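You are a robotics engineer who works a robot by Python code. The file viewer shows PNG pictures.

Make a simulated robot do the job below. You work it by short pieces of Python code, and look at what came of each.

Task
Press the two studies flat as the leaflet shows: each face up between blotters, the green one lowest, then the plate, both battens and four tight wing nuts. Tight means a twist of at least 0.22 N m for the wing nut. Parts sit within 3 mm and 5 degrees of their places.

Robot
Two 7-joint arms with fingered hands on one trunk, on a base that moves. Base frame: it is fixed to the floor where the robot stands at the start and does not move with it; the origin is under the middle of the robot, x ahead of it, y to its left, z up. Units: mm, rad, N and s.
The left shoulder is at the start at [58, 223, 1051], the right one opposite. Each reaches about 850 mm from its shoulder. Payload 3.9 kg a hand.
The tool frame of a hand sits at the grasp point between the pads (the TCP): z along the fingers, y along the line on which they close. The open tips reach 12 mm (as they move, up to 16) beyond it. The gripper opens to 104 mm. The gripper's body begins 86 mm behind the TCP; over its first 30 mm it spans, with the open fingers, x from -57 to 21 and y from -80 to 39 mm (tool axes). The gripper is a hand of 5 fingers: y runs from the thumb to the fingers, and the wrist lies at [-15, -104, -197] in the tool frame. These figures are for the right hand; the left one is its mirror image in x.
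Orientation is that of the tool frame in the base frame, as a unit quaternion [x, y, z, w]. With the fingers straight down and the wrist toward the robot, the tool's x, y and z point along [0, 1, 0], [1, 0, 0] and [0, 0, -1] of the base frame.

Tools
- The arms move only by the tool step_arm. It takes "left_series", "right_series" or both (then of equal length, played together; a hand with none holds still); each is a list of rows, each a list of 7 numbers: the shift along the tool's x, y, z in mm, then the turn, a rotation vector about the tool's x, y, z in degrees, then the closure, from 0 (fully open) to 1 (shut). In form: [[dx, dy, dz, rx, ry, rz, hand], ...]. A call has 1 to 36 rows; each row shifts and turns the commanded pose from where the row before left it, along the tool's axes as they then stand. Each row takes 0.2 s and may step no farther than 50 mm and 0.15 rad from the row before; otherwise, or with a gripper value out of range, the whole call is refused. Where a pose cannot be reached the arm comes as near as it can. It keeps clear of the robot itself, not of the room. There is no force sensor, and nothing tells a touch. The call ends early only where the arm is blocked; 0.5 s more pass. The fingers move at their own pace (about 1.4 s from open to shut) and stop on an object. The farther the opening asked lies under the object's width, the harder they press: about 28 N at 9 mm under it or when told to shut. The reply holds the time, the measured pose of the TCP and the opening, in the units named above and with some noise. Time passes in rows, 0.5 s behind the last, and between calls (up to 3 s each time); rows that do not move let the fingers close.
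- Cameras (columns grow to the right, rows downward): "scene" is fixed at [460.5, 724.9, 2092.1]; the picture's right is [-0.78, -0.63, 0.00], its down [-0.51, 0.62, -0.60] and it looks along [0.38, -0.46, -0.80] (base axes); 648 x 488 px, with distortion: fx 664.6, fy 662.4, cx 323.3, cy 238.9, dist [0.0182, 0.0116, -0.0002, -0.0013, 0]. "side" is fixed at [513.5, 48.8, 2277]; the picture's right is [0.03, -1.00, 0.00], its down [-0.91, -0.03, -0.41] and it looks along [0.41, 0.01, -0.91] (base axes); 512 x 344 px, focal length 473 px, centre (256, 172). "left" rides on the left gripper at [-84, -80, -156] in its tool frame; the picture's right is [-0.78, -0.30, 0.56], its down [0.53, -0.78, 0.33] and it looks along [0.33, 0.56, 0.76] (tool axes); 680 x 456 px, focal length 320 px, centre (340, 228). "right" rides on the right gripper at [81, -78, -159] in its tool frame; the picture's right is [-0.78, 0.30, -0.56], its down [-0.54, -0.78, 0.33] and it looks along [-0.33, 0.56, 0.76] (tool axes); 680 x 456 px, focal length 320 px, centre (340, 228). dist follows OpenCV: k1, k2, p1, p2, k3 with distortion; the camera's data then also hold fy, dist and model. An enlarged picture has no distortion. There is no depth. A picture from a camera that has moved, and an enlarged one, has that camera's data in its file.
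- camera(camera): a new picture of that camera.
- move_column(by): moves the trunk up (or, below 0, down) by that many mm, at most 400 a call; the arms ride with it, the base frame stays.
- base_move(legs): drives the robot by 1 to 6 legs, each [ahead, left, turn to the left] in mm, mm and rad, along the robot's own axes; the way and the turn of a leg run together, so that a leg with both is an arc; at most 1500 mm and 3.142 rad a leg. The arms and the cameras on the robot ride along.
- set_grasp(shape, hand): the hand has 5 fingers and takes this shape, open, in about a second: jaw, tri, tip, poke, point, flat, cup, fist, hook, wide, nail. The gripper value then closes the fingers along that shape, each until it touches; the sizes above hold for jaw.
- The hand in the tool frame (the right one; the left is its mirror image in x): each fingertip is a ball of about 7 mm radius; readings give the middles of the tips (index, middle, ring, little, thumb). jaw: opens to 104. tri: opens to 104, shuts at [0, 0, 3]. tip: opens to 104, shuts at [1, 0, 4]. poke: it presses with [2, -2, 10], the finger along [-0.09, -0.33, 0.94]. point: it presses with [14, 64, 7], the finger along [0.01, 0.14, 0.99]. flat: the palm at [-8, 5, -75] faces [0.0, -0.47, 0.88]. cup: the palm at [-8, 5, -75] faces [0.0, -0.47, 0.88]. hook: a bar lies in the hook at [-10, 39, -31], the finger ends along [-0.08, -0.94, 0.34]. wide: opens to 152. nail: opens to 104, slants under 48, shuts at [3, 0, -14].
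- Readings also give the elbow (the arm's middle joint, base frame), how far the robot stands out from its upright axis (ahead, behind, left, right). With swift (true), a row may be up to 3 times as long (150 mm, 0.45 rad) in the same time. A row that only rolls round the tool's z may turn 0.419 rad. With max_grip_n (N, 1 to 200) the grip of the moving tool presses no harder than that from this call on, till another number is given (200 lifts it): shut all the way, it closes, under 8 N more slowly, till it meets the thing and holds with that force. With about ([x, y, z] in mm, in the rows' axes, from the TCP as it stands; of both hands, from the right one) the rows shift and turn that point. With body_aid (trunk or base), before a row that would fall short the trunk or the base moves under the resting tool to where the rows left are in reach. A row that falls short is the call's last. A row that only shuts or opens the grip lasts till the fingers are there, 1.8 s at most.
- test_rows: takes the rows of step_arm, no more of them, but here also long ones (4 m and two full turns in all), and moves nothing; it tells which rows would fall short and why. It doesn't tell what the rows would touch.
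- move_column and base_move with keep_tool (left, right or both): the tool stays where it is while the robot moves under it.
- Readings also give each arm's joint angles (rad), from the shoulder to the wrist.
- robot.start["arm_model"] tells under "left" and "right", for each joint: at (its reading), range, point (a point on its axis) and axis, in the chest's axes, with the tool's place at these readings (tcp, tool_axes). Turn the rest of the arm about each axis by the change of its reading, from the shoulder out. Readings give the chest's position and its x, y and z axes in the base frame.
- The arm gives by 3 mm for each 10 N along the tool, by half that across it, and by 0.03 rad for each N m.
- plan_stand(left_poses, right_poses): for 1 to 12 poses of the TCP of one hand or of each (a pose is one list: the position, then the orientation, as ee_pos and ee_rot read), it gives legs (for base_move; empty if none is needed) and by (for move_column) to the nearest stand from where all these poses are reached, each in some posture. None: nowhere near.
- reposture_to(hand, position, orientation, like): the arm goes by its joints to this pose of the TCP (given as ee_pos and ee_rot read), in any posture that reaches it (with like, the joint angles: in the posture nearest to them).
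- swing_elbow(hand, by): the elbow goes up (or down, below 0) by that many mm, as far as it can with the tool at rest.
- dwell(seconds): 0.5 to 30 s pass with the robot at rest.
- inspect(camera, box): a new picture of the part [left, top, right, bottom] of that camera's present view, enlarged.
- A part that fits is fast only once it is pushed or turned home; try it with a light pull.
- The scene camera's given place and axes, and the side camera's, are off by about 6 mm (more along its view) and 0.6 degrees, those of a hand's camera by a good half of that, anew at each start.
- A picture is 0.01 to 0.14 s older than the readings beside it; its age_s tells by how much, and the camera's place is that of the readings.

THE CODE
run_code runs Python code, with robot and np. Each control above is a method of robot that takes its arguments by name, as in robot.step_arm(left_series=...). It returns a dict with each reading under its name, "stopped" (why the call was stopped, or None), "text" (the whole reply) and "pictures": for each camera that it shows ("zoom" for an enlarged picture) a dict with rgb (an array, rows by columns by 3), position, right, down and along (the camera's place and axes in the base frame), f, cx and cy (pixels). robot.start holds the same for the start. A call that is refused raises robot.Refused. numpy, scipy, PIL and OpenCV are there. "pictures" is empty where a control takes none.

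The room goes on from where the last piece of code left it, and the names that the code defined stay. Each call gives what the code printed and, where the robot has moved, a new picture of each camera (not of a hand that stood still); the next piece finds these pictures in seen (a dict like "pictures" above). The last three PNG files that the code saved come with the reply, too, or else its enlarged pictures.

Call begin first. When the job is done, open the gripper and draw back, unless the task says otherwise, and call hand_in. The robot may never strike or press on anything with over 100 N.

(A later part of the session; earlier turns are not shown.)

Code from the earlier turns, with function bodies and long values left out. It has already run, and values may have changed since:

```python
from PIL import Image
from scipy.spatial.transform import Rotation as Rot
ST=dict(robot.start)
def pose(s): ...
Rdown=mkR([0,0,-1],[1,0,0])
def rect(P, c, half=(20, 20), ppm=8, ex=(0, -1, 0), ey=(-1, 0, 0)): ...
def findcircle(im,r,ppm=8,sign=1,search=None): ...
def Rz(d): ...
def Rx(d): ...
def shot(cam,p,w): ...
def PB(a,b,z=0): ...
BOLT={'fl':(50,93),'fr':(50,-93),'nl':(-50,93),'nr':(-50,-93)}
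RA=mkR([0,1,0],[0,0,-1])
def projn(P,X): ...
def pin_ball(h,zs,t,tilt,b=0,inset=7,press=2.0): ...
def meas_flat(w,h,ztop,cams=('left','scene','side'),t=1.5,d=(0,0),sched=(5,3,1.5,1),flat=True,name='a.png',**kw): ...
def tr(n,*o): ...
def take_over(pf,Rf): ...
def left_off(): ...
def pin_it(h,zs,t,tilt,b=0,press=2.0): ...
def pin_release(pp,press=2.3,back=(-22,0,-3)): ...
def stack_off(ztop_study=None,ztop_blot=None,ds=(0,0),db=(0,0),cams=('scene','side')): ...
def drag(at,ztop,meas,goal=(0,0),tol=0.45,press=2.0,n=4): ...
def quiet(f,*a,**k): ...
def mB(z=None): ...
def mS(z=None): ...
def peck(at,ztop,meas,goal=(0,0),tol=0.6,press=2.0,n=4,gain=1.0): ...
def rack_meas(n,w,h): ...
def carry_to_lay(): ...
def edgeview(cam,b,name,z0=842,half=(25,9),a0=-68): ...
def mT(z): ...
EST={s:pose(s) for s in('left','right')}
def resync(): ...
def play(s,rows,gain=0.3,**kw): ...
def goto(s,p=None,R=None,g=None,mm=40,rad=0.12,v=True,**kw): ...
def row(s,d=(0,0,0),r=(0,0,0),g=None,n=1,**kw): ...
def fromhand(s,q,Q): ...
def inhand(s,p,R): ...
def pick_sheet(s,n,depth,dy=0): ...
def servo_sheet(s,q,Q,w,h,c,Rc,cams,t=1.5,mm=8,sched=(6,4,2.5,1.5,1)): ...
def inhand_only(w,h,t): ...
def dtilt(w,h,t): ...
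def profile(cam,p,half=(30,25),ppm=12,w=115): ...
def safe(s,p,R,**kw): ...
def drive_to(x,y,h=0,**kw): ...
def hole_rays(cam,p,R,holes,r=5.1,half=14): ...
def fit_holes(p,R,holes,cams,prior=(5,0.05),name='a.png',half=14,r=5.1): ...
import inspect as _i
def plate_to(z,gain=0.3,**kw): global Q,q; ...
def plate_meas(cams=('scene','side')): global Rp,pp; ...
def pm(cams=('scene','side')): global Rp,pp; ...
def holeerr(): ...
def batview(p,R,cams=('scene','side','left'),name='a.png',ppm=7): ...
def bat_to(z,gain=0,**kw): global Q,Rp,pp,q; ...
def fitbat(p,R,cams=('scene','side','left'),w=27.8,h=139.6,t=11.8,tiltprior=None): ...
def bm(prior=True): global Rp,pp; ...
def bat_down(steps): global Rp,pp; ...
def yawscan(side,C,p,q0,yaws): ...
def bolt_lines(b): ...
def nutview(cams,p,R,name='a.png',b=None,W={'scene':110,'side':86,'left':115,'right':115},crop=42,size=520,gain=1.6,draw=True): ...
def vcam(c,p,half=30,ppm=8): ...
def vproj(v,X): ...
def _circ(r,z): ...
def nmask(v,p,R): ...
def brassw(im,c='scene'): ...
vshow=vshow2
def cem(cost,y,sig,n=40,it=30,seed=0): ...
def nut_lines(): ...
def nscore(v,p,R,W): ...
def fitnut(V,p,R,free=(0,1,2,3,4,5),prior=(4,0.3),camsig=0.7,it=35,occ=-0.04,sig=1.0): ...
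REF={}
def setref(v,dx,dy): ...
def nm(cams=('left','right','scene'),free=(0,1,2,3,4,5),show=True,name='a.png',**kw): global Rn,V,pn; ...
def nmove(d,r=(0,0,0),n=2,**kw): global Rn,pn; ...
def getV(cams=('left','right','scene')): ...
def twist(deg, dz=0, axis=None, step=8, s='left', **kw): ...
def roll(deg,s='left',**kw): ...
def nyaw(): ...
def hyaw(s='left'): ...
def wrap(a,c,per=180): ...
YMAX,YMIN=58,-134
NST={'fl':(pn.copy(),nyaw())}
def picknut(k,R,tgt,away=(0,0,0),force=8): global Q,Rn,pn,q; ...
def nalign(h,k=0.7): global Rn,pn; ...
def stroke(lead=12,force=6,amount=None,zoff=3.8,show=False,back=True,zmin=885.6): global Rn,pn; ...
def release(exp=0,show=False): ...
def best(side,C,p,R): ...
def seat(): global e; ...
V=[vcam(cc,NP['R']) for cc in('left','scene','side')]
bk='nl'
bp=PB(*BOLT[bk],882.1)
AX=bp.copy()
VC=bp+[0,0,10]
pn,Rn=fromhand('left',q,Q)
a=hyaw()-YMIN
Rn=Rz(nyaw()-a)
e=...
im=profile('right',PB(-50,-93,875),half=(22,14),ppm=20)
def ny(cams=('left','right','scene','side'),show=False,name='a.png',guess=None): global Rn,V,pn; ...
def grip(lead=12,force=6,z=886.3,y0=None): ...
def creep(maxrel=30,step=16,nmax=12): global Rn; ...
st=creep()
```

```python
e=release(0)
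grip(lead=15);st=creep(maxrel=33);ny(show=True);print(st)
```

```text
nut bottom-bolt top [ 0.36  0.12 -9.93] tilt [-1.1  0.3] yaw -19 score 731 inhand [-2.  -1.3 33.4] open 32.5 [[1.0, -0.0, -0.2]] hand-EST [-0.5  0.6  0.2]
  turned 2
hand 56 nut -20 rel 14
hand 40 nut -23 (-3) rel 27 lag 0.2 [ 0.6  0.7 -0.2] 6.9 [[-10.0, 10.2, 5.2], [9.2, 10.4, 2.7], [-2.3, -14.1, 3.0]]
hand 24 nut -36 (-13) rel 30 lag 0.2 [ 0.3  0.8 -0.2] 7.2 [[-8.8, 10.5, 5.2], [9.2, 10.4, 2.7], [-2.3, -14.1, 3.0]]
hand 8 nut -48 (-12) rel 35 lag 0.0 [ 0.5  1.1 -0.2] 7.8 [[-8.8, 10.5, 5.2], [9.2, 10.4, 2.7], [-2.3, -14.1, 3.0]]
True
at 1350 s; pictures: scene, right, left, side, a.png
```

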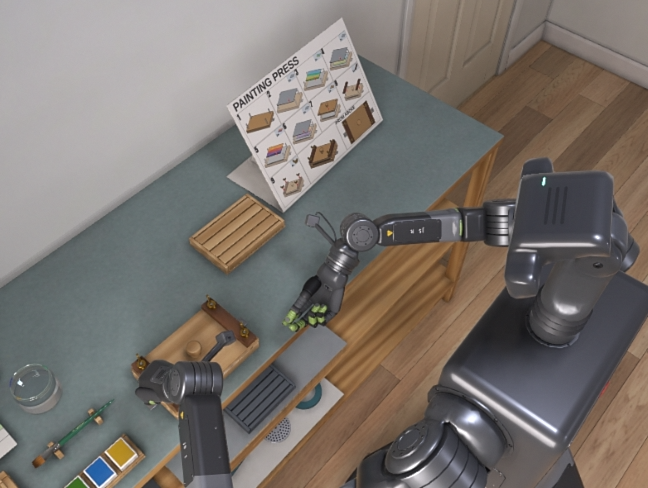

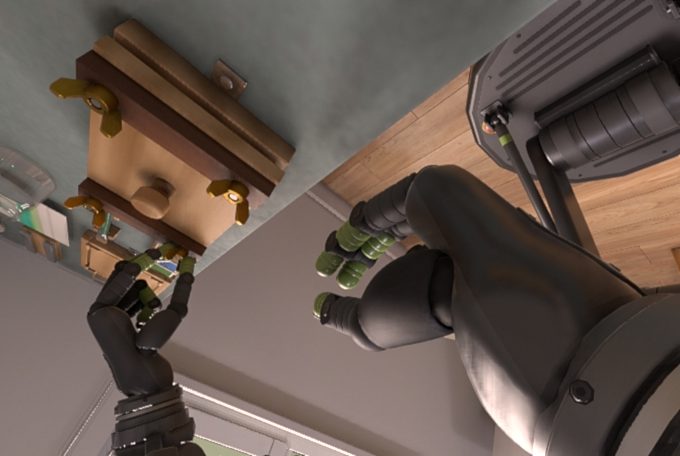

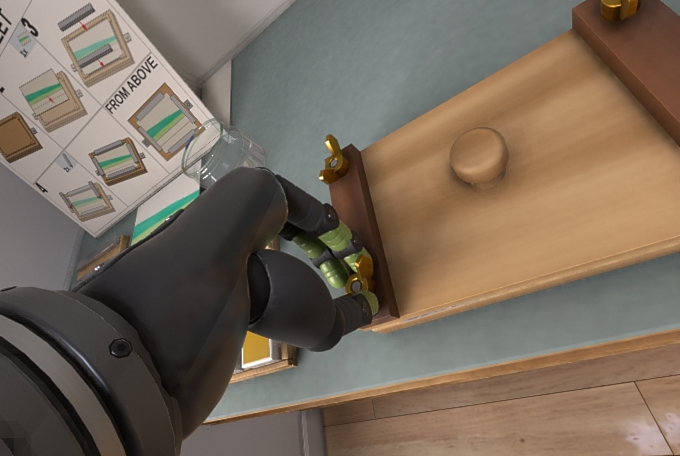

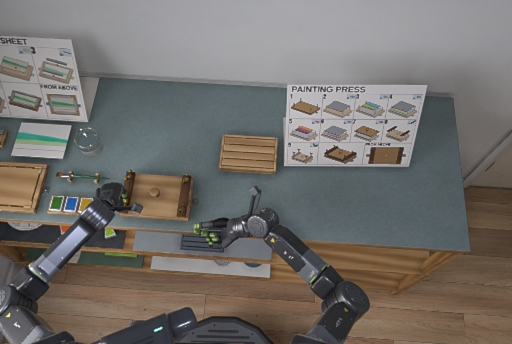

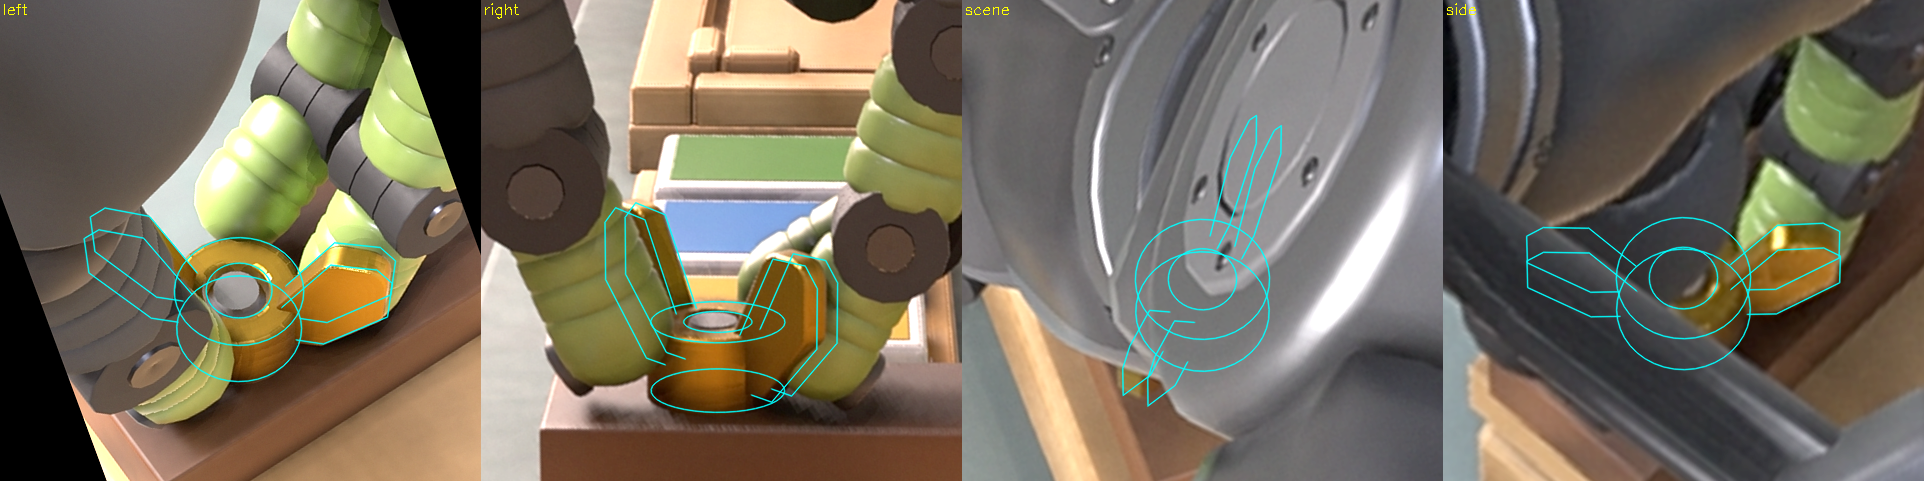

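```python
REF.clear()
def release(exp=0,show=False,cams=('left','scene','side')):
    global pn,Rn
    row('left',g=0.66,n=1,gain=0);row('left',d=(0,0,30),n=2);goto('left',R=Rz(hyaw())@Rdown,v=False)
    if abs(20-hyaw())>5: roll(20-hyaw())
    return look(cams,show)
def look(cams=('left','scene','side'),show=False):
    global pn,Rn,V
    V=getV(cams);c=np.array([AX[0],AX[1],pn[2]]);y=nyaw()
    pn,Rn,s=fitnut(V,c,Rz(y),free=(2,5),prior=(2,0.5),camsig=1.0,sig=1.5,it=22);print(bk,'nut top %.2f yaw %.1f score %.0f'%(pn[2],nyaw(),s));NST[bk]=(pn.copy(),nyaw())
    if show: vshow(V,pn,Rn,None)
STAND={'fl':(600,204),'fr':(598,15),'nr':(503,18),'nl':(512,205)}
def visit(k):
    global bk,bp,AX,VC,pn,Rn
    p=EST['left'][0];safe('left',np.array([p[0],p[1],1010.]),Rz(20)@Rdown,v=False)
    drive_to(*STAND[k],0)
    bk=k;bp=PB(*BOLT[bk],882.1);AX=bp.copy();VC=bp+[0,0,5];pn,Rn=NST[k][0].copy(),Rz(NST[k][1])
    safe('left',bp+[0,0,100],Rz(20)@Rdown,v=False);safe('left',bp+[0,0,34],Rz(20)@Rdown,mm=25,v=False);print(ST['left_elbow'],ST['chest position'])
    look(show=True)
release()
safe('right',np.array([900,120,1050.]),RA);safe('right',np.array([830,-90,1120.]),Rz(-10)@Rx(-30)@RA)
exec(_i.getsource(ny).replace("('left','right','scene','side')","('left','scene','side')").replace('def ny','def ny2'));ny=ny2
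visit('fr')
```

```text
nl nut top 881.46 yaw -49.0 score 457
right at [ 900.4  119.5 1050.9] err [ 0.4 -0.5  0.9] rot [-0.2 -0.2  0.1] open 6.4
right at [ 828.2  -92.6 1120.8] err [-1.8 -2.6  0.8] rot [ 0.2 -0.2 -0.2] open 6.4
robot [596.1, 17.3, 0.011] chest [568.2, 12.9, 1261.4]
[765.9, 465.2, 1083.8] [566.8, 14.7, 1262.0]
fr nut top 881.94 yaw 161.2 score 476
at 1363 s; pictures: scene, right, left, side, a.png
```

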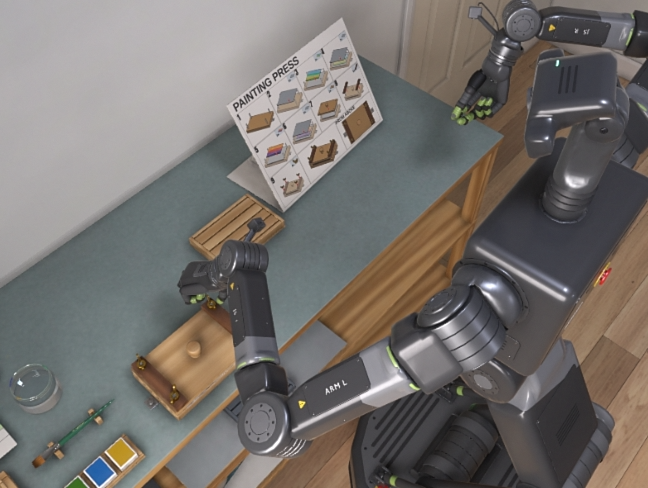

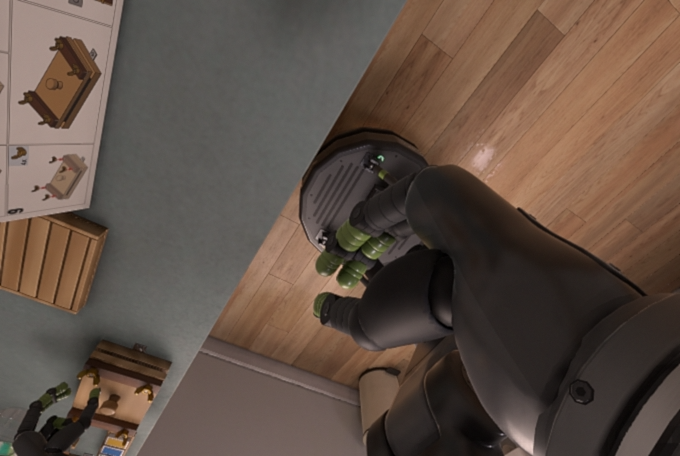

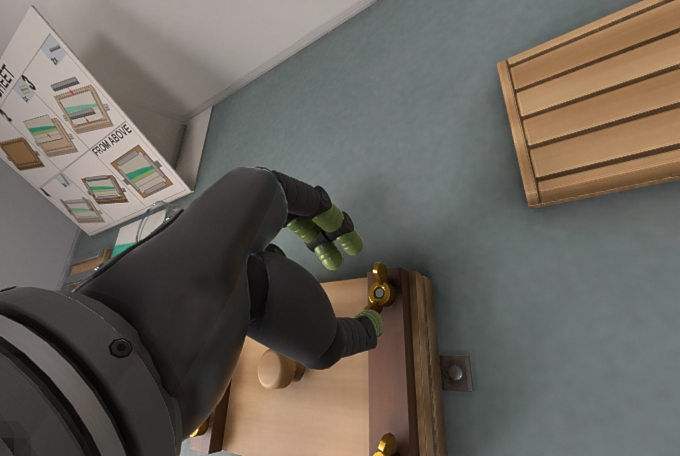

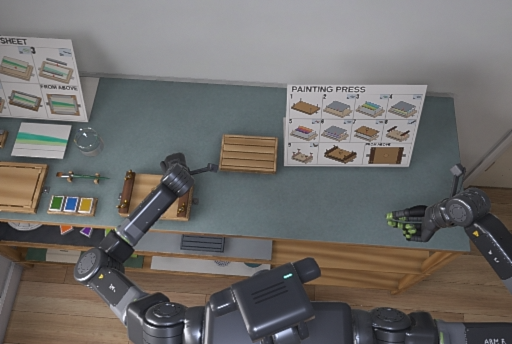

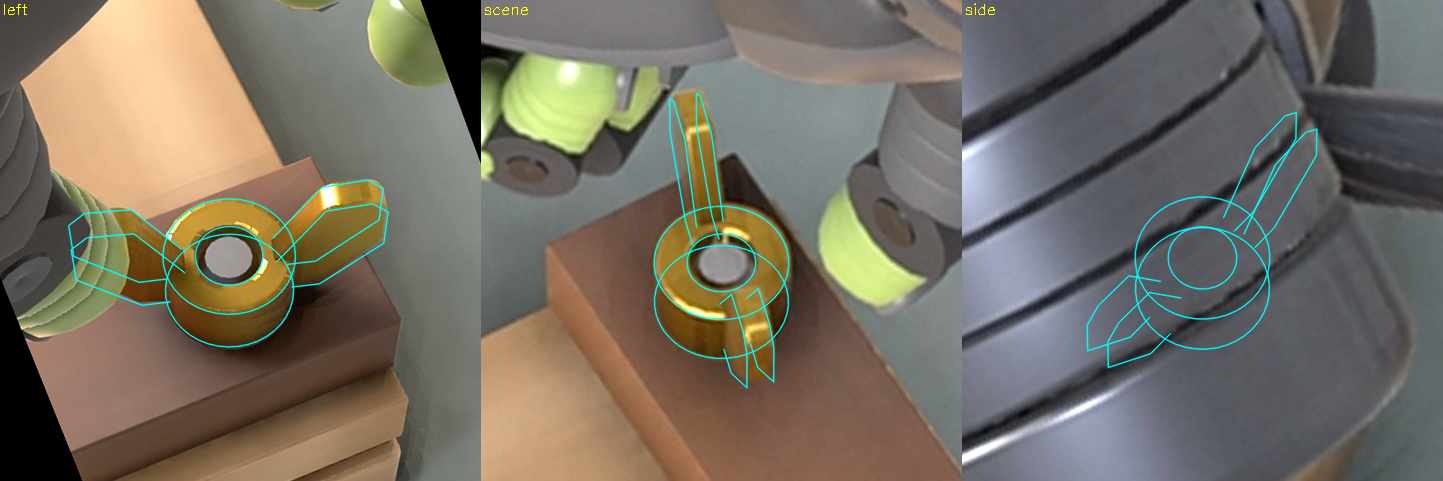

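```python
def snug():
    for i in range(3):
        grip(lead=14);st=creep(maxrel=31);release(show=True)
        if st: break
snug()
```

```text
hand 57 nut 165 rel 17
hand 41 nut 159 (-5) rel 28 lag 0.1 [ 0.6 -0.1  1. ] 11.0 [[-9.3, 11.7, 4.1], [8.7, 10.1, 4.4], [-2.4, -13.1, 3.5]]
hand 25 nut 144 (-15) rel 29 lag -0.1 [ 0.8 -0.2  0.9] 11.0 [[-9.3, 11.7, 4.1], [8.9, 9.4, 2.6], [-0.8, -13.5, 3.3]]
hand 9 nut 127 (-17) rel 28 lag -0.1 [ 0.4  0.1 -0.3] 9.5 [[-9.3, 11.7, 4.1], [8.0, 9.7, 4.1], [-1.8, -13.0, 2.4]]
hand -7 nut 111 (-17) rel 28 lag -0.2 [ 2.3 -0.   0.4] 9.4 [[-9.3, 11.7, 4.1], [8.3, 8.6, 3.1], [-0.4, -14.1, 2.8]]
hand -23 nut 96 (-15) rel 28 lag 0.2 [ 2.3 -0.9  0.7] 9.4 [[-9.3, 11.7, 4.1], [8.3, 8.6, 3.1], [-1.0, -12.8, 2.4]]
hand -39 nut 81 (-15) rel 30 lag 0.2 [ 1.6 -1.3  0.9] 10.4 [[-9.3, 11.7, 4.1], [9.0, 9.7, 2.9], [-0.4, -13.6, 2.8]]
hand -55 nut 66 (-15) rel 31 lag -0.1 [-0.5 -0.1 -0.9] 10.9 [[-8.1, 12.6, 4.9], [8.8, 9.4, 4.6], [-0.2, -12.5, 2.4]]
fr nut top 881.65 yaw 63.3 score 474
at 1380 s; pictures: scene, side, a.png
```

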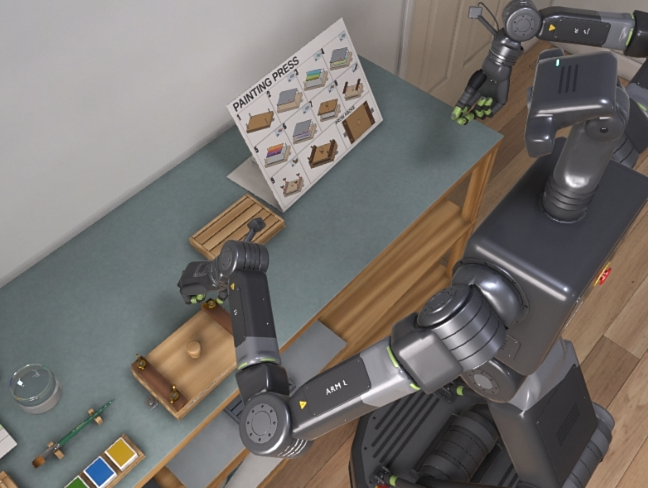

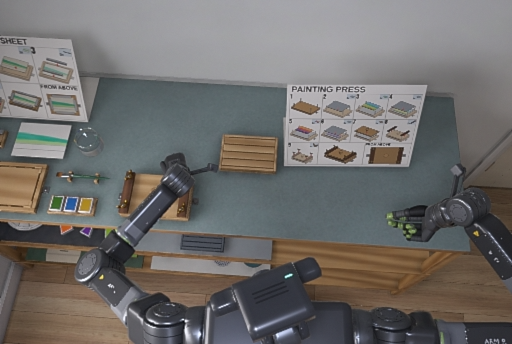

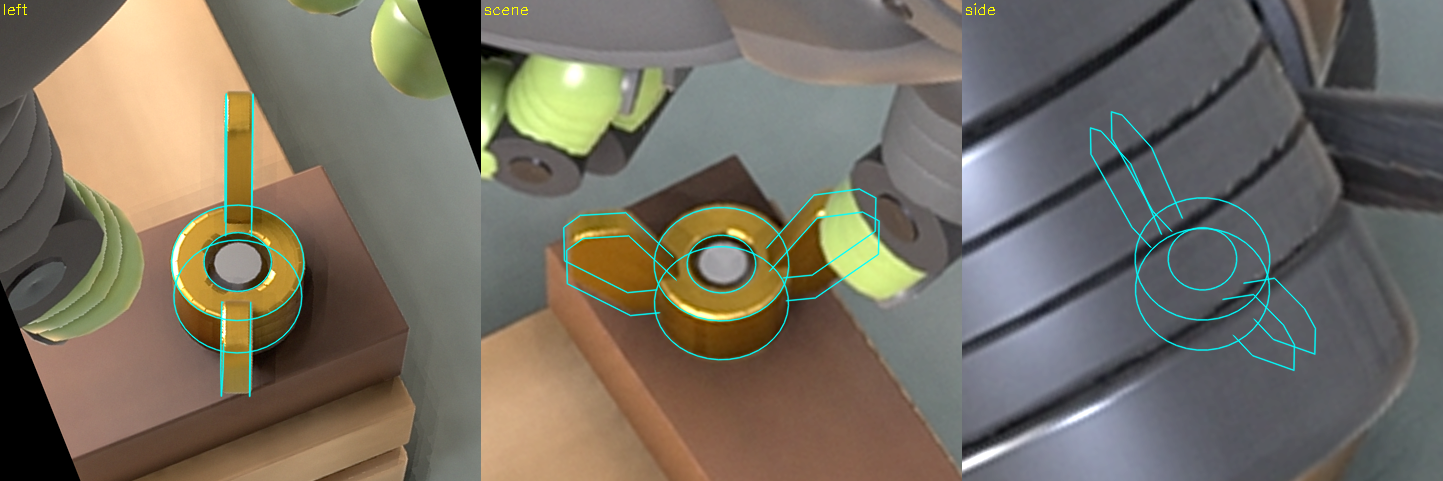

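```python
grip(lead=18);st=creep(maxrel=42,step=12);ny(show=True);print(st)
```

```text
hand -45 nut 66 rel 21
hand -57 nut 62 (-4) rel 29 lag 0.0 [ 0.5  0.3 -1.1] 9.9 [[-9.3, 10.7, 3.6], [9.0, 7.5, 4.4], [-1.4, -13.7, 1.8]]
hand -69 nut 52 (-10) rel 31 lag -0.1 [ 0.3  0.5 -1.3] 10.0 [[-9.3, 10.7, 3.6], [8.5, 7.9, 2.7], [-1.0, -14.2, 2.5]]
hand -81 nut 40 (-12) rel 31 lag -0.3 [ 0.3  0.6 -1.3] 10.3 [[-9.0, 11.3, 4.1], [8.5, 7.9, 2.7], [-0.7, -14.8, 2.1]]
hand -93 nut 29 (-12) rel 31 lag -0.1 [ 0.2  1.1 -0.9] 10.5 [[-9.0, 11.3, 4.1], [8.5, 7.9, 2.7], [-0.7, -14.8, 2.1]]
hand -105 nut 20 (-9) rel 35 lag -0.0 [ 0.4  1.1 -1. ] 11.1 [[-9.0, 11.3, 4.1], [8.5, 7.9, 2.7], [1.2, -13.6, 1.4]]
hand -117 nut 12 (-8) rel 38 lag 0.1 [ 0.5  1.8 -0.7] 10.8 [[-9.0, 12.2, 4.3], [9.3, 7.2, 4.3], [2.1, -13.7, 2.0]]
hand -129 nut 4 (-8) rel 42 lag 0.0 [2.2 1.  0.1] 9.3 [[-8.9, 11.8, 5.2], [9.2, 5.4, 3.3], [1.0, -13.4, 1.8]]
True
at 1392 s; pictures: scene, left, side, a.png
```

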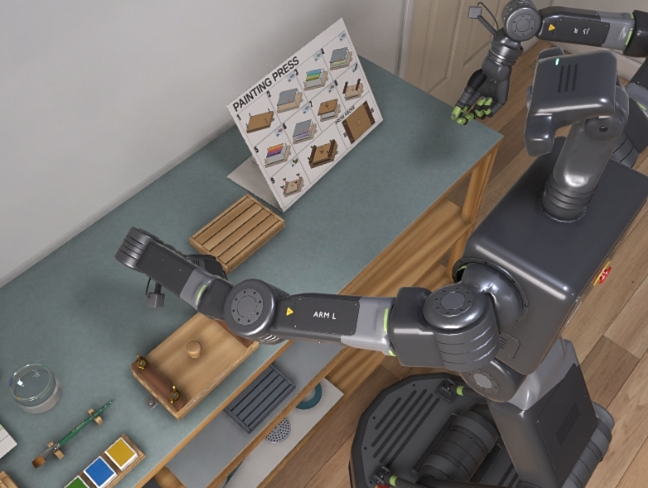

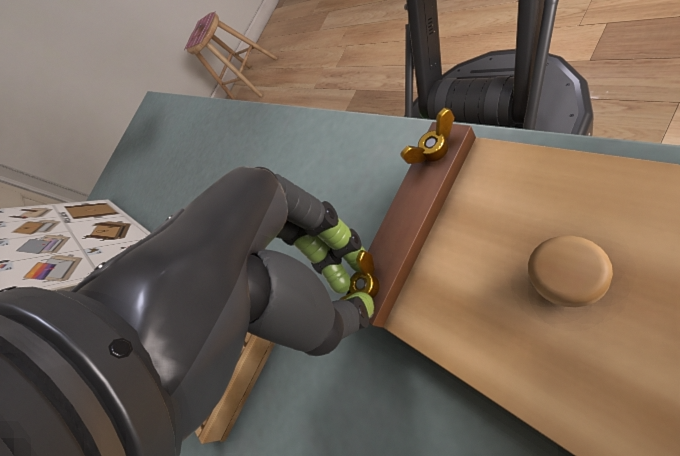

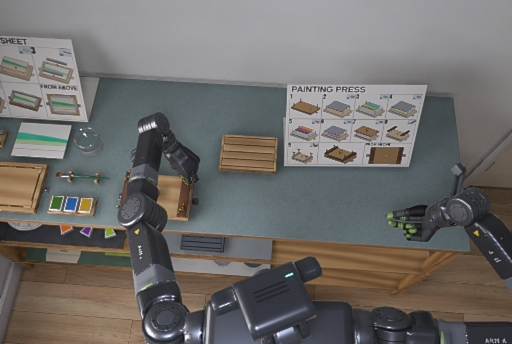

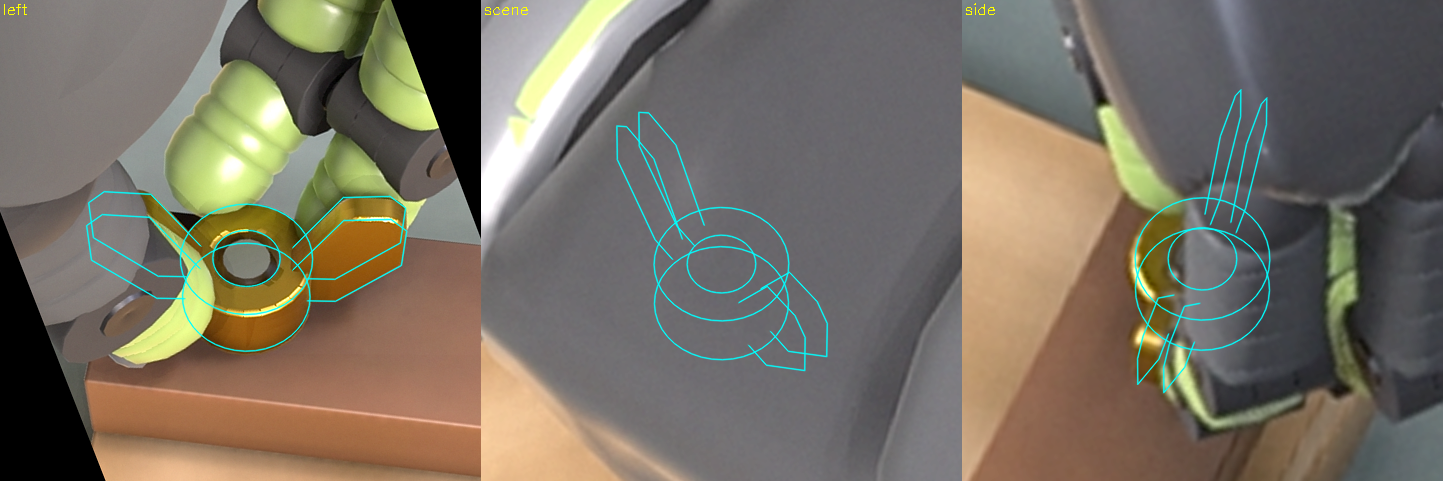

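```python
def snug(maxrel=37):
    for i in range(3):
        grip(lead=17);st=creep(maxrel=maxrel,step=14,nmax=15);release(show=True)
        if st: break
release()
visit('nr');snug()
```

```text
fr nut top 881.42 yaw 2.7 score 513
robot [503.8, 14.4, 0.006] chest [473.5, 16.5, 1261.0]
[658.6, 449.8, 1052.3] [474.3, 16.6, 1261.5]
nr nut top 881.91 yaw 153.6 score 439
hand 47 nut 159 rel 23
hand 33 nut 144 (-15) rel 22 lag -0.0 [ 1.  -0.  -0.8] 6.7 [[-9.1, 11.2, 5.5], [8.9, 10.1, 4.5], [-1.7, -12.9, 3.4]]
hand 19 nut 131 (-13) rel 22 lag 0.0 [1.5 0.6 0.2] 6.7 [[-9.1, 11.2, 5.5], [8.9, 10.1, 4.5], [-1.7, -12.9, 3.4]]
hand 5 nut 118 (-13) rel 23 lag 0.1 [1.6 0.1 0.2] 6.7 [[-9.1, 11.2, 5.5], [8.9, 10.1, 4.5], [-1.7, -12.9, 3.4]]
hand -9 nut 102 (-15) rel 22 lag -0.0 [1.5 0.  0.2] 7.3 [[-9.1, 11.2, 5.5], [8.9, 10.1, 4.5], [-1.7, -12.9, 3.4]]
hand -23 nut 91 (-11) rel 25 lag 0.1 [ 2.7  0.1 -0.2] 7.4 [[-9.1, 11.2, 5.5], [8.9, 10.1, 4.5], [-1.7, -12.9, 3.4]]
hand -37 nut 76 (-16) rel 23 lag 0.2 [ 2.7 -0.5 -0.4] 7.4 [[-9.1, 11.2, 5.5], [8.9, 10.1, 4.5], [-1.7, -12.9, 3.4]]
hand -51 nut 61 (-15) rel 22 lag 0.0 [ 2.2 -1.1 -0.5] 6.5 [[-9.1, 11.2, 5.5], [8.9, 10.1, 4.5], [0.0, -13.1, 2.6]]
hand -65 nut 45 (-16) rel 20 lag 0.1 [ 0.7 -0.4 -1.3] 6.4 [[-9.1, 11.2, 5.5], [8.5, 11.1, 3.7], [-0.6, -11.9, 2.8]]
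hand -79 nut 33 (-12) rel 22 lag 0.1 [ 0.5 -0.8 -0.5] 6.9 [[-10.2, 11.6, 4.5], [8.5, 11.1, 3.7], [-0.6, -11.9, 2.8]]
hand -93 nut 21 (-12) rel 24 lag 0.3 [ 0.5 -0.6 -0.6] 6.9 [[-10.3, 11.3, 5.1], [9.3, 9.4, 4.2], [-1.1, -12.2, 2.7]]
hand -107 nut 8 (-13) rel 25 lag 0.4 [-0.2  0.8 -0.2] 6.9 [[-10.3, 11.3, 5.1], [9.3, 9.4, 4.2], [-1.1, -12.2, 2.7]]
hand -121 nut -5 (-13) rel 26 lag 0.1 [ 0.3  1.  -0.1] 7.0 [[-10.0, 13.3, 5.4], [9.3, 9.4, 4.2], [-1.1, -12.2, 2.7]]
hand -134 nut -15 (-10) rel 29 lag 0.3 [ 0.  -0.5 -0.5] 7.0 [[-9.1, 13.0, 5.2], [8.4, 11.0, 4.0], [-0.7, -10.6, 2.3]]
nr nut top 881.29 yaw -16.7 score 445
hand 56 nut -9 rel 24
hand 42 nut -16 (-7) rel 31 lag 0.3 [ 2.1  2.1 -0.8] 10.4 [[-9.2, 10.9, 4.1], [9.0, 8.0, 3.0], [-1.9, -15.3, 3.0]]
hand 28 nut -23 (-7) rel 39 lag 0.5 [ 2.1 -0.8 -0.3] 10.4 [[-8.3, 12.2, 3.6], [9.0, 8.0, 3.0], [-1.9, -15.3, 3.0]]
nr nut top 881.25 yaw -26.2 score 437
at 1436 s; pictures: scene, right, left, side, a.png
```

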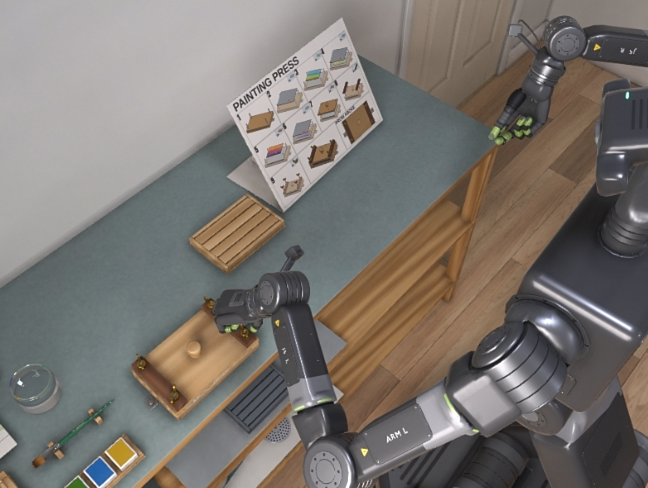

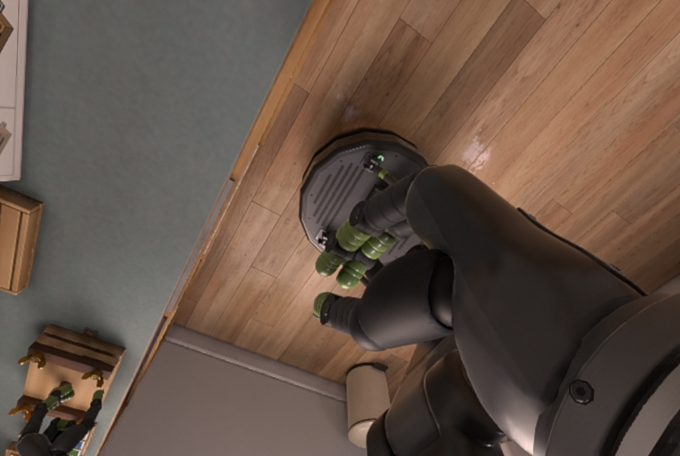

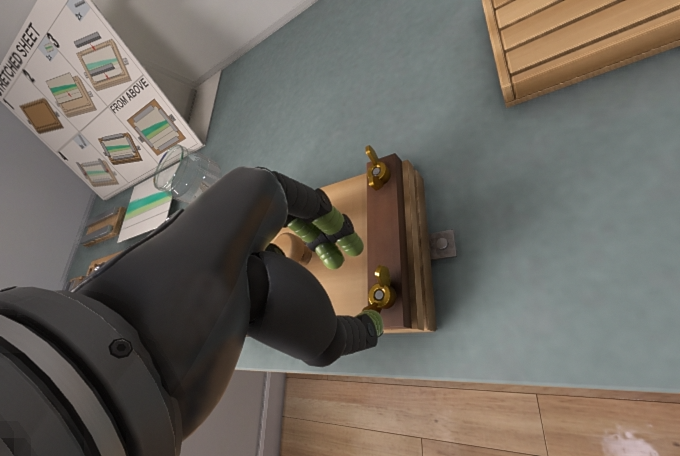

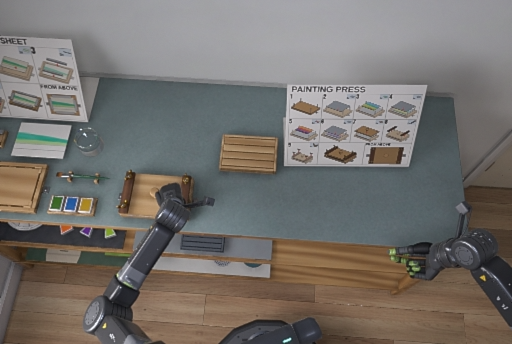

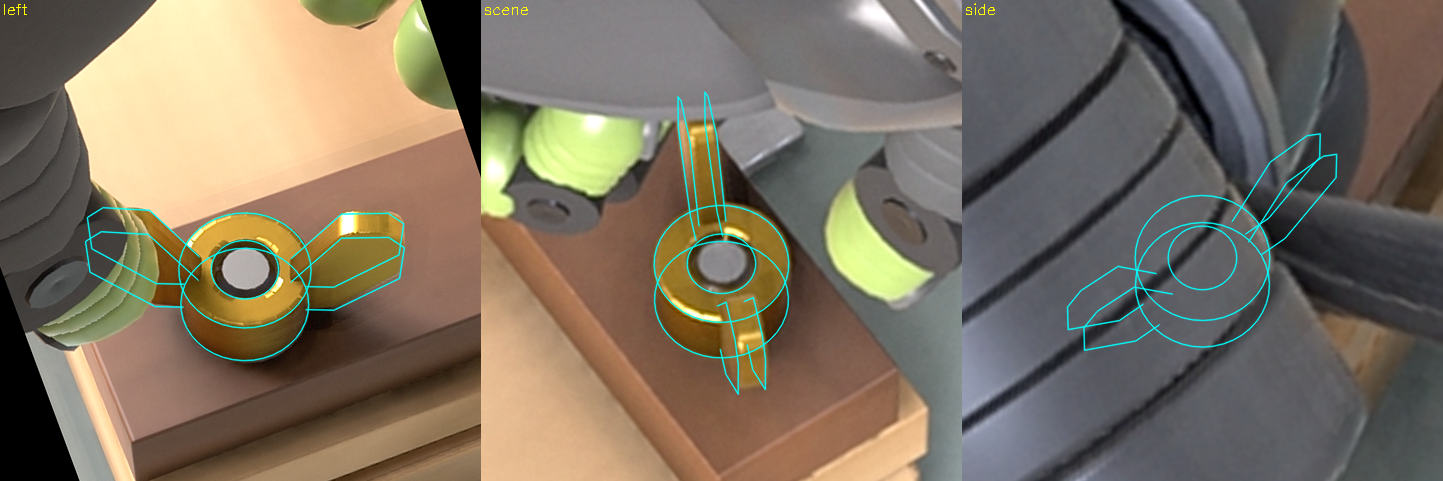

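```python
visit('fl');snug()
print({k:(round(v[0][2],2),round(v[1],1)) for k,v in NST.items()})
```

```text
robot [604.1, 204.5, 0.002] chest [571.7, 206.9, 1260.3]
[764.0, 615.8, 1037.0] [569.7, 206.9, 1259.8]
fl nut top 881.63 yaw -22.1 score 543
hand 51 nut -20 rel 19
hand 37 nut -29 (-9) rel 24 lag 0.3 [ 0.6  1.3 -0.3] 7.1 [[-8.3, 11.3, 5.0], [8.6, 11.5, 3.7], [-1.0, -12.6, 3.1]]
hand 23 nut -40 (-11) rel 28 lag 0.3 [ 0.7  0.4 -0.6] 8.1 [[-8.3, 11.3, 5.0], [8.5, 11.2, 2.8], [-1.0, -12.6, 3.1]]
hand 9 nut -52 (-12) rel 29 lag 0.4 [ 0.6  0.4 -0.8] 8.5 [[-8.5, 11.9, 4.7], [8.5, 11.2, 2.8], [-1.2, -13.9, 2.6]]
hand -5 nut -64 (-13) rel 31 lag 0.3 [ 0.1  0.9 -0.9] 8.1 [[-8.5, 11.9, 4.7], [8.5, 11.2, 2.8], [-0.9, -13.2, 3.1]]
hand -19 nut -72 (-7) rel 37 lag 0.4 [ 0.6  1.1 -1. ] 8.1 [[-8.8, 12.8, 5.2], [8.7, 10.6, 3.4], [-0.8, -14.8, 3.7]]
fl nut top 881.34 yaw -77.1 score 607
{'fl': (np.float64(881.34), np.float64(-77.1)), 'fr': (np.float64(881.42), np.float64(2.7)), 'nr': (np.float64(881.25), np.float64(-26.2)), 'nl': (np.float64(881.46), np.float64(-49.0))}
at 1454 s; pictures: scene, right, left, side, a.png
```

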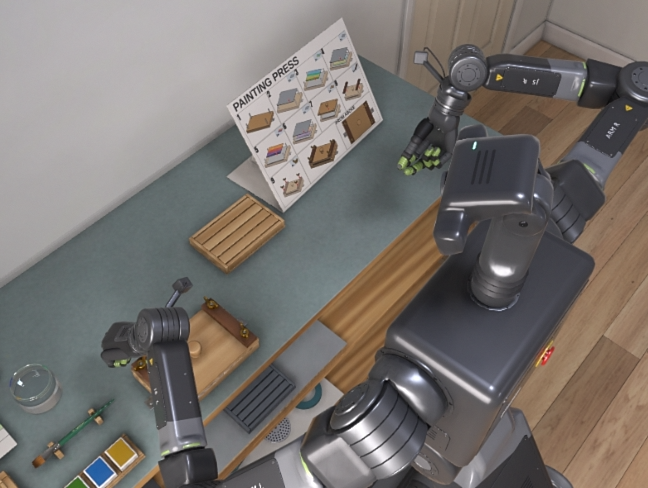

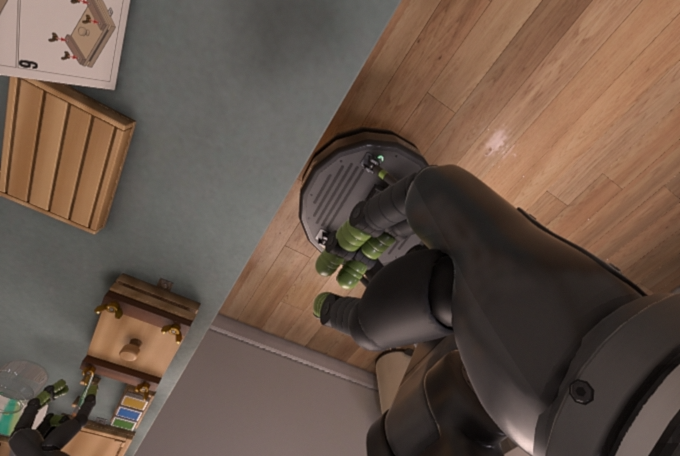

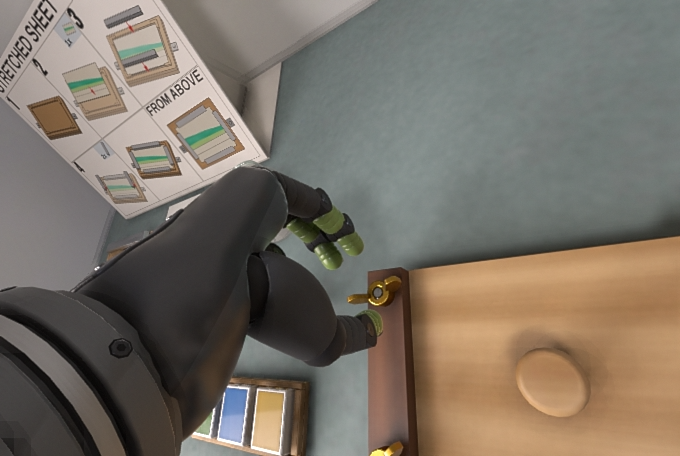

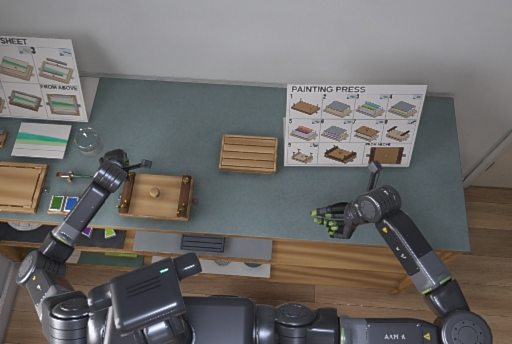

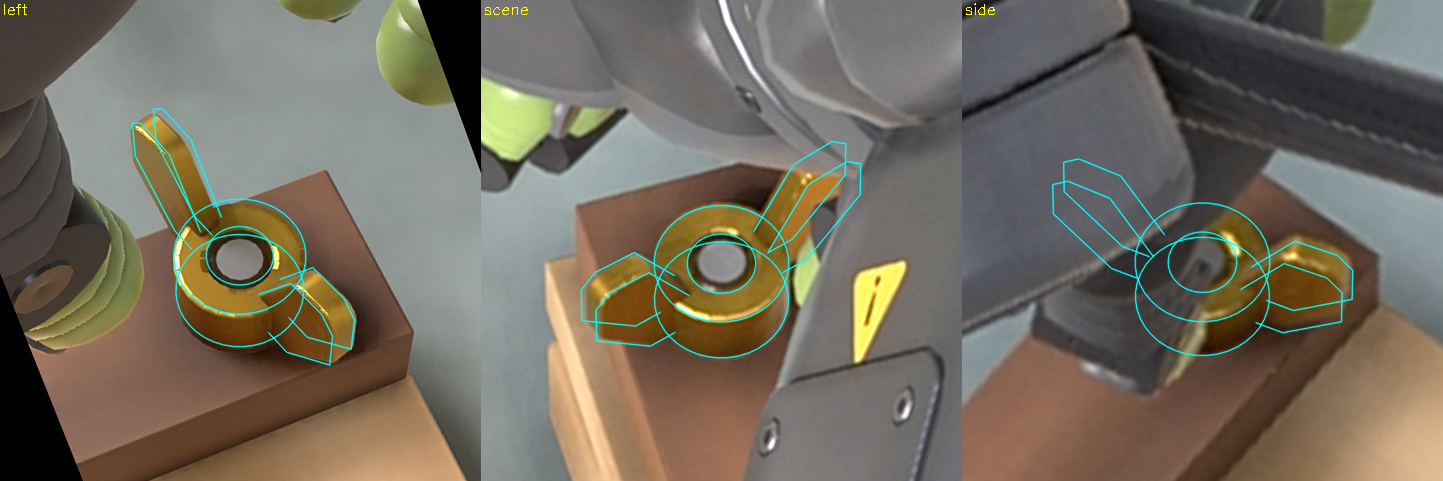

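```python
def bolt_in_hand():
    # bolt tip in the tool frame, from the hand camera alone (tool z of it is taken from the command)
    p,R=pose('left');a=shot('left',bp,115);im=rect(a,bp,(14,14),10)
    c,rr,s,e_=findcircle(im,3.15,ppm=10,sign=-1);n=(im.shape[0]-1)/2
    y=bp+np.array([-(c[1]-n),-(c[0]-n),0])/10;o=R.T@(a['position']-p);d=R.T@(y-a['position']);zt=EST['left'][0][2]-bp[2]
    return o+d*(zt-o[2])/d[2],(round(rr,2),round(float(s),2))
LEV=15.5;TH=np.array([0,-24.3,3.2])
def push_setup(gap=5,skew=4):
    y0=wrap(nyaw()+90-skew,-35);R=Rz(y0)@Rdown;Rw=Rz(y0+skew)@Rdown
    ball=np.array([AX[0],AX[1],886.8])+Rw@[LEV,-(8.7+gap),0];p=ball-R@TH
    if abs(y0-hyaw())>12: roll(y0-hyaw())
    row('left',g=0.66,n=1,max_grip_n=200)
    safe('left',p+[0,0,28],R,mm=15,v=False);goto('left',p,R,mm=8,v=False)
    print('setup hand yaw %.0f'%y0,ST['left_opening'],np.array(ST['left_fingertips'])[4],'elbow',ST['left_elbow'])
LOG=[]
def push_step(d):
    if d: row('left',d=EST['left'][1]@[0,d,0],n=2,gain=0)
    u,qual=bolt_in_hand();p,R=EST['left'];ue=R.T@(bp-p);y=ny();p1,R1=pose('left')
    rec=dict(k=bk,u=u,dev=u-ue,rd=R.T@(p-p1),yaw=y,th=np.array(ST['left_fingertips'])[4],op=ST['left_opening'],cmd=-ue[1]);LOG.append(rec)
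    print('cmd %.1f  cam give'%rec['cmd'],rec['dev'][:2].round(2),' reading give',rec['rd'].round(1),' nut %.1f'%y,' thumb',rec['th'],rec['op'],qual)
    return rec
push_setup(gap=5)
push_step(0)
for i in range(7): rec=push_step(1.5)
ny(show=True)
```

```text
setup hand yaw 9 34.2 [ -0.4 -26.5   2.8] elbow [751.5, 641.4, 1052.3]
cmd 9.6  cam give [-0.02 -1.33]  reading give [-0.  -0.2 -0.4]  nut -75.5  thumb [ -0.4 -26.5   2.8] 34.2 (np.float64(2.95), 0.68)
cmd 11.1  cam give [0.47 0.67]  reading give [0.3 0.7 0.3]  nut -75.6  thumb [ -0.4 -26.5   2.8] 34.2 (np.float64(2.98), 0.68)
cmd 12.6  cam give [-0.03 -0.24]  reading give [ 0.5 -0.1  1.2]  nut -75.4  thumb [ -0.4 -26.5   2.8] 34.2 (np.float64(2.98), 0.64)
cmd 14.1  cam give [-0.76 -0.41]  reading give [ 0.4  0.2 -0.3]  nut -75.3  thumb [ -0.4 -26.5   2.8] 34.2 (np.float64(2.95), 0.51)
cmd 15.6  cam give [ 0.13 -0.07]  reading give [-0.1 -0.3 -1.2]  nut -75.3  thumb [ -0.5 -26.3   3.3] 34.6 (np.float64(2.96), 0.48)
cmd 17.1  cam give [0.67 0.48]  reading give [-0.   0.3 -0.6]  nut -75.3  thumb [  0.3 -27.3   3. ] 36.2 (np.float64(2.96), 0.46)
cmd 18.6  cam give [0.85 1.06]  reading give [1.2 0.7 0.2]  nut -75.2  thumb [  0.3 -27.3   3. ] 36.3 (np.float64(2.97), 0.42)
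cmd 20.1  cam give [0.72 1.92]  reading give [0.9 1.2 1.2]  nut -75.3  thumb [ -0.2 -28.3   4.7] 34.6 (np.float64(2.98), 0.4)
at 1461 s; pictures: scene, left, side, a.png
```

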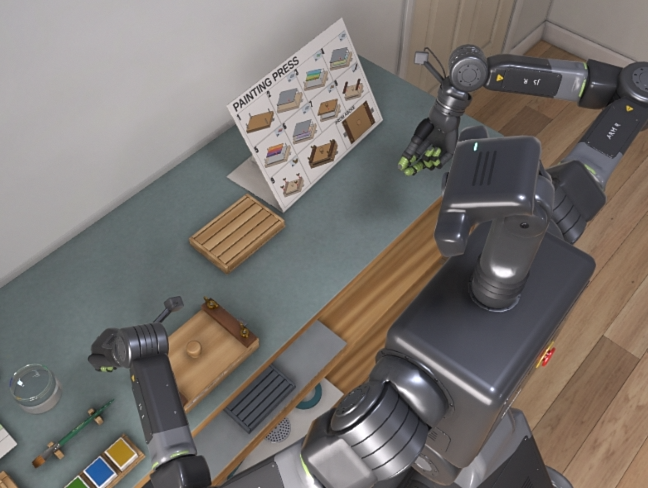

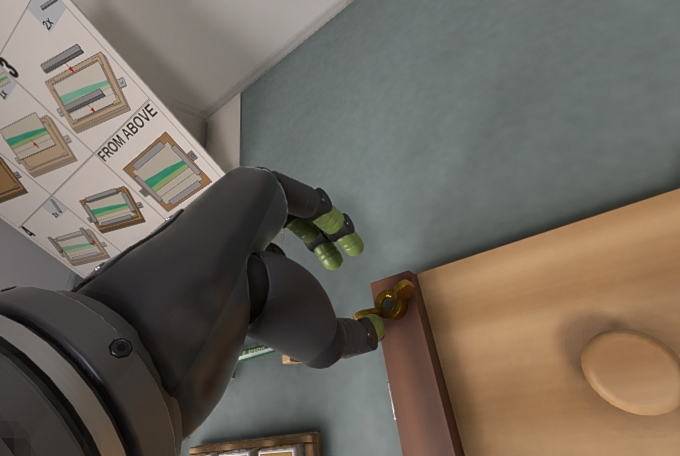

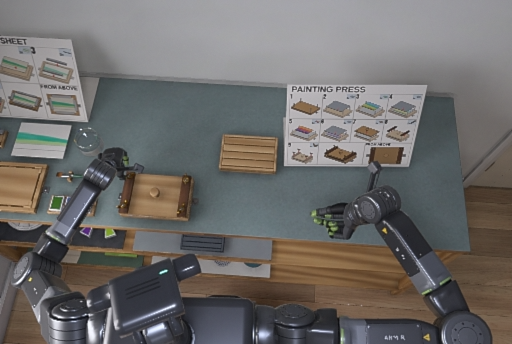

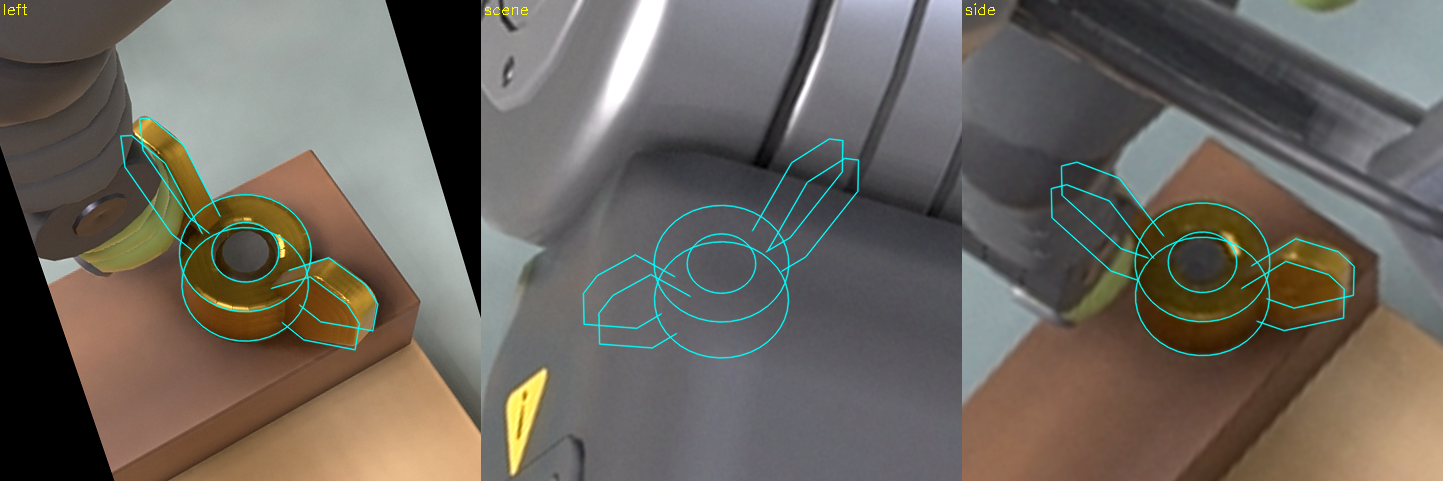

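```python
for i in range(7):
    rec=push_step(1.2)
    if rec['dev'][1]>3.9 or abs(wrap(rec['yaw']+75.3,0))>12: break
ny(show=True)
```

```text
cmd 21.3  cam give [0.78 3.73]  reading give [0.7 2.7 0.7]  nut -75.6  thumb [  0.1 -27.8   2.7] 35.0 (np.float64(2.98), 0.41)
cmd 22.5  cam give [0.08 4.97]  reading give [-0.   3.7  0.1]  nut -75.7  thumb [  0.1 -27.8   2.7] 35.1 (np.float64(2.98), 0.4)
at 1463 s; pictures: scene, side, a.png
```

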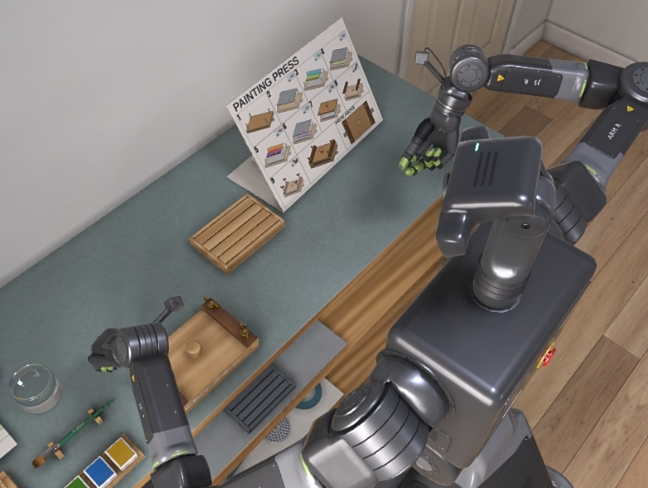

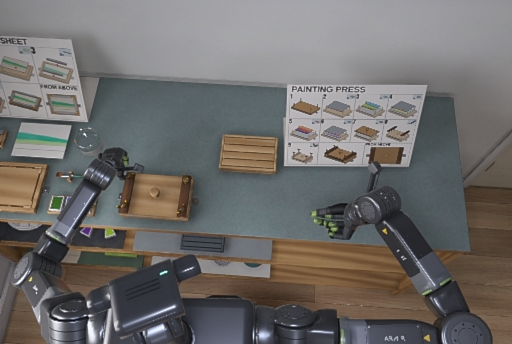

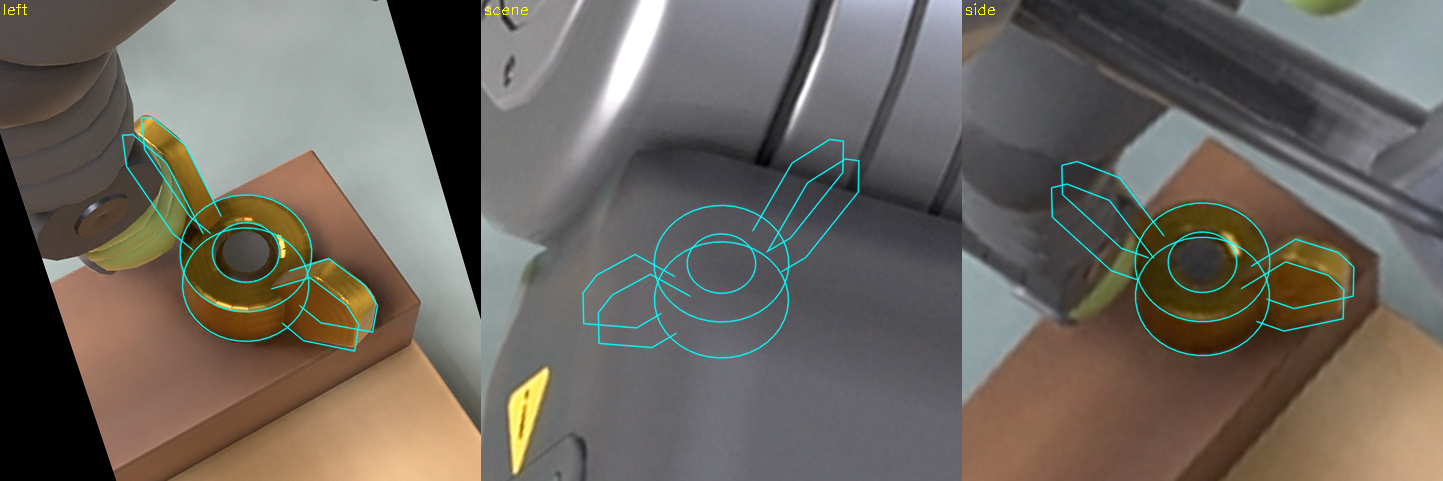

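```python
def push_back():
    rec=push_step(-4.0);rec=push_step(-4.0);rec=push_step(-2.0);rec=push_step(-1.0)
    row('left',d=(0,0,30),n=2)
    goto('left',bp+[0,0,36],Rz(hyaw())@Rdown,v=False)
    if abs(20-hyaw())>5: roll(20-hyaw())
    look()
push_back()
visit('nl')
push_setup(gap=3);rec=push_step(0);y00=rec['yaw']
for i in range(12):
    rec=push_step(1.3)
    if rec['dev'][1]>3.9 or abs(wrap(rec['yaw']-y00,0))>12: break
ny(show=True)
```

```text
cmd 18.5  cam give [-0.23  2.77]  reading give [ 0.7  3.1 -0.3]  nut -75.8  thumb [ -0.3 -23.1   3.3] 34.0 (np.float64(2.95), 0.39)
cmd 14.5  cam give [-0.25  1.29]  reading give [ 0.9  1.4 -0.3]  nut -75.9  thumb [  0.4 -21.5   3.4] 32.6 (np.float64(2.97), 0.42)
cmd 12.5  cam give [ 1.65 -0.81]  reading give [ 1.1 -0.4 -0. ]  nut -75.7  thumb [  0.5 -21.9   2.2] 33.5 (np.float64(2.97), 0.45)
cmd 11.5  cam give [ 1.3  -0.81]  reading give [ 0.1 -0.9 -1.2]  nut -75.6  thumb [ -0.3 -24.4   3.1] 33.6 (np.float64(2.97), 0.51)
fl nut top 881.18 yaw -76.1 score 589
robot [509.7, 208.2, -0.001] chest [478.1, 206.3, 1260.9]
[666.9, 631.0, 1047.8] [478.4, 206.5, 1260.3]
nl nut top 881.42 yaw -49.8 score 471
setup hand yaw 36 35.0 [  0.1 -25.2   3. ] elbow [673.0, 612.1, 1031.9]
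cmd 11.2  cam give [-6.87  6.88]  reading give [-0.4  0.8 -0.1]  nut -50.1  thumb [  0.1 -25.2   3. ] 35.0 (np.float64(3.17), 0.21)
cmd 12.5  cam give [-7.42  5.7 ]  reading give [-1.2 -0.9 -1.1]  nut -49.1  thumb [  0.1 -25.2   3. ] 35.0 (np.float64(3.01), 0.2)
at 1478 s; pictures: scene, right, left, side, a.png
```

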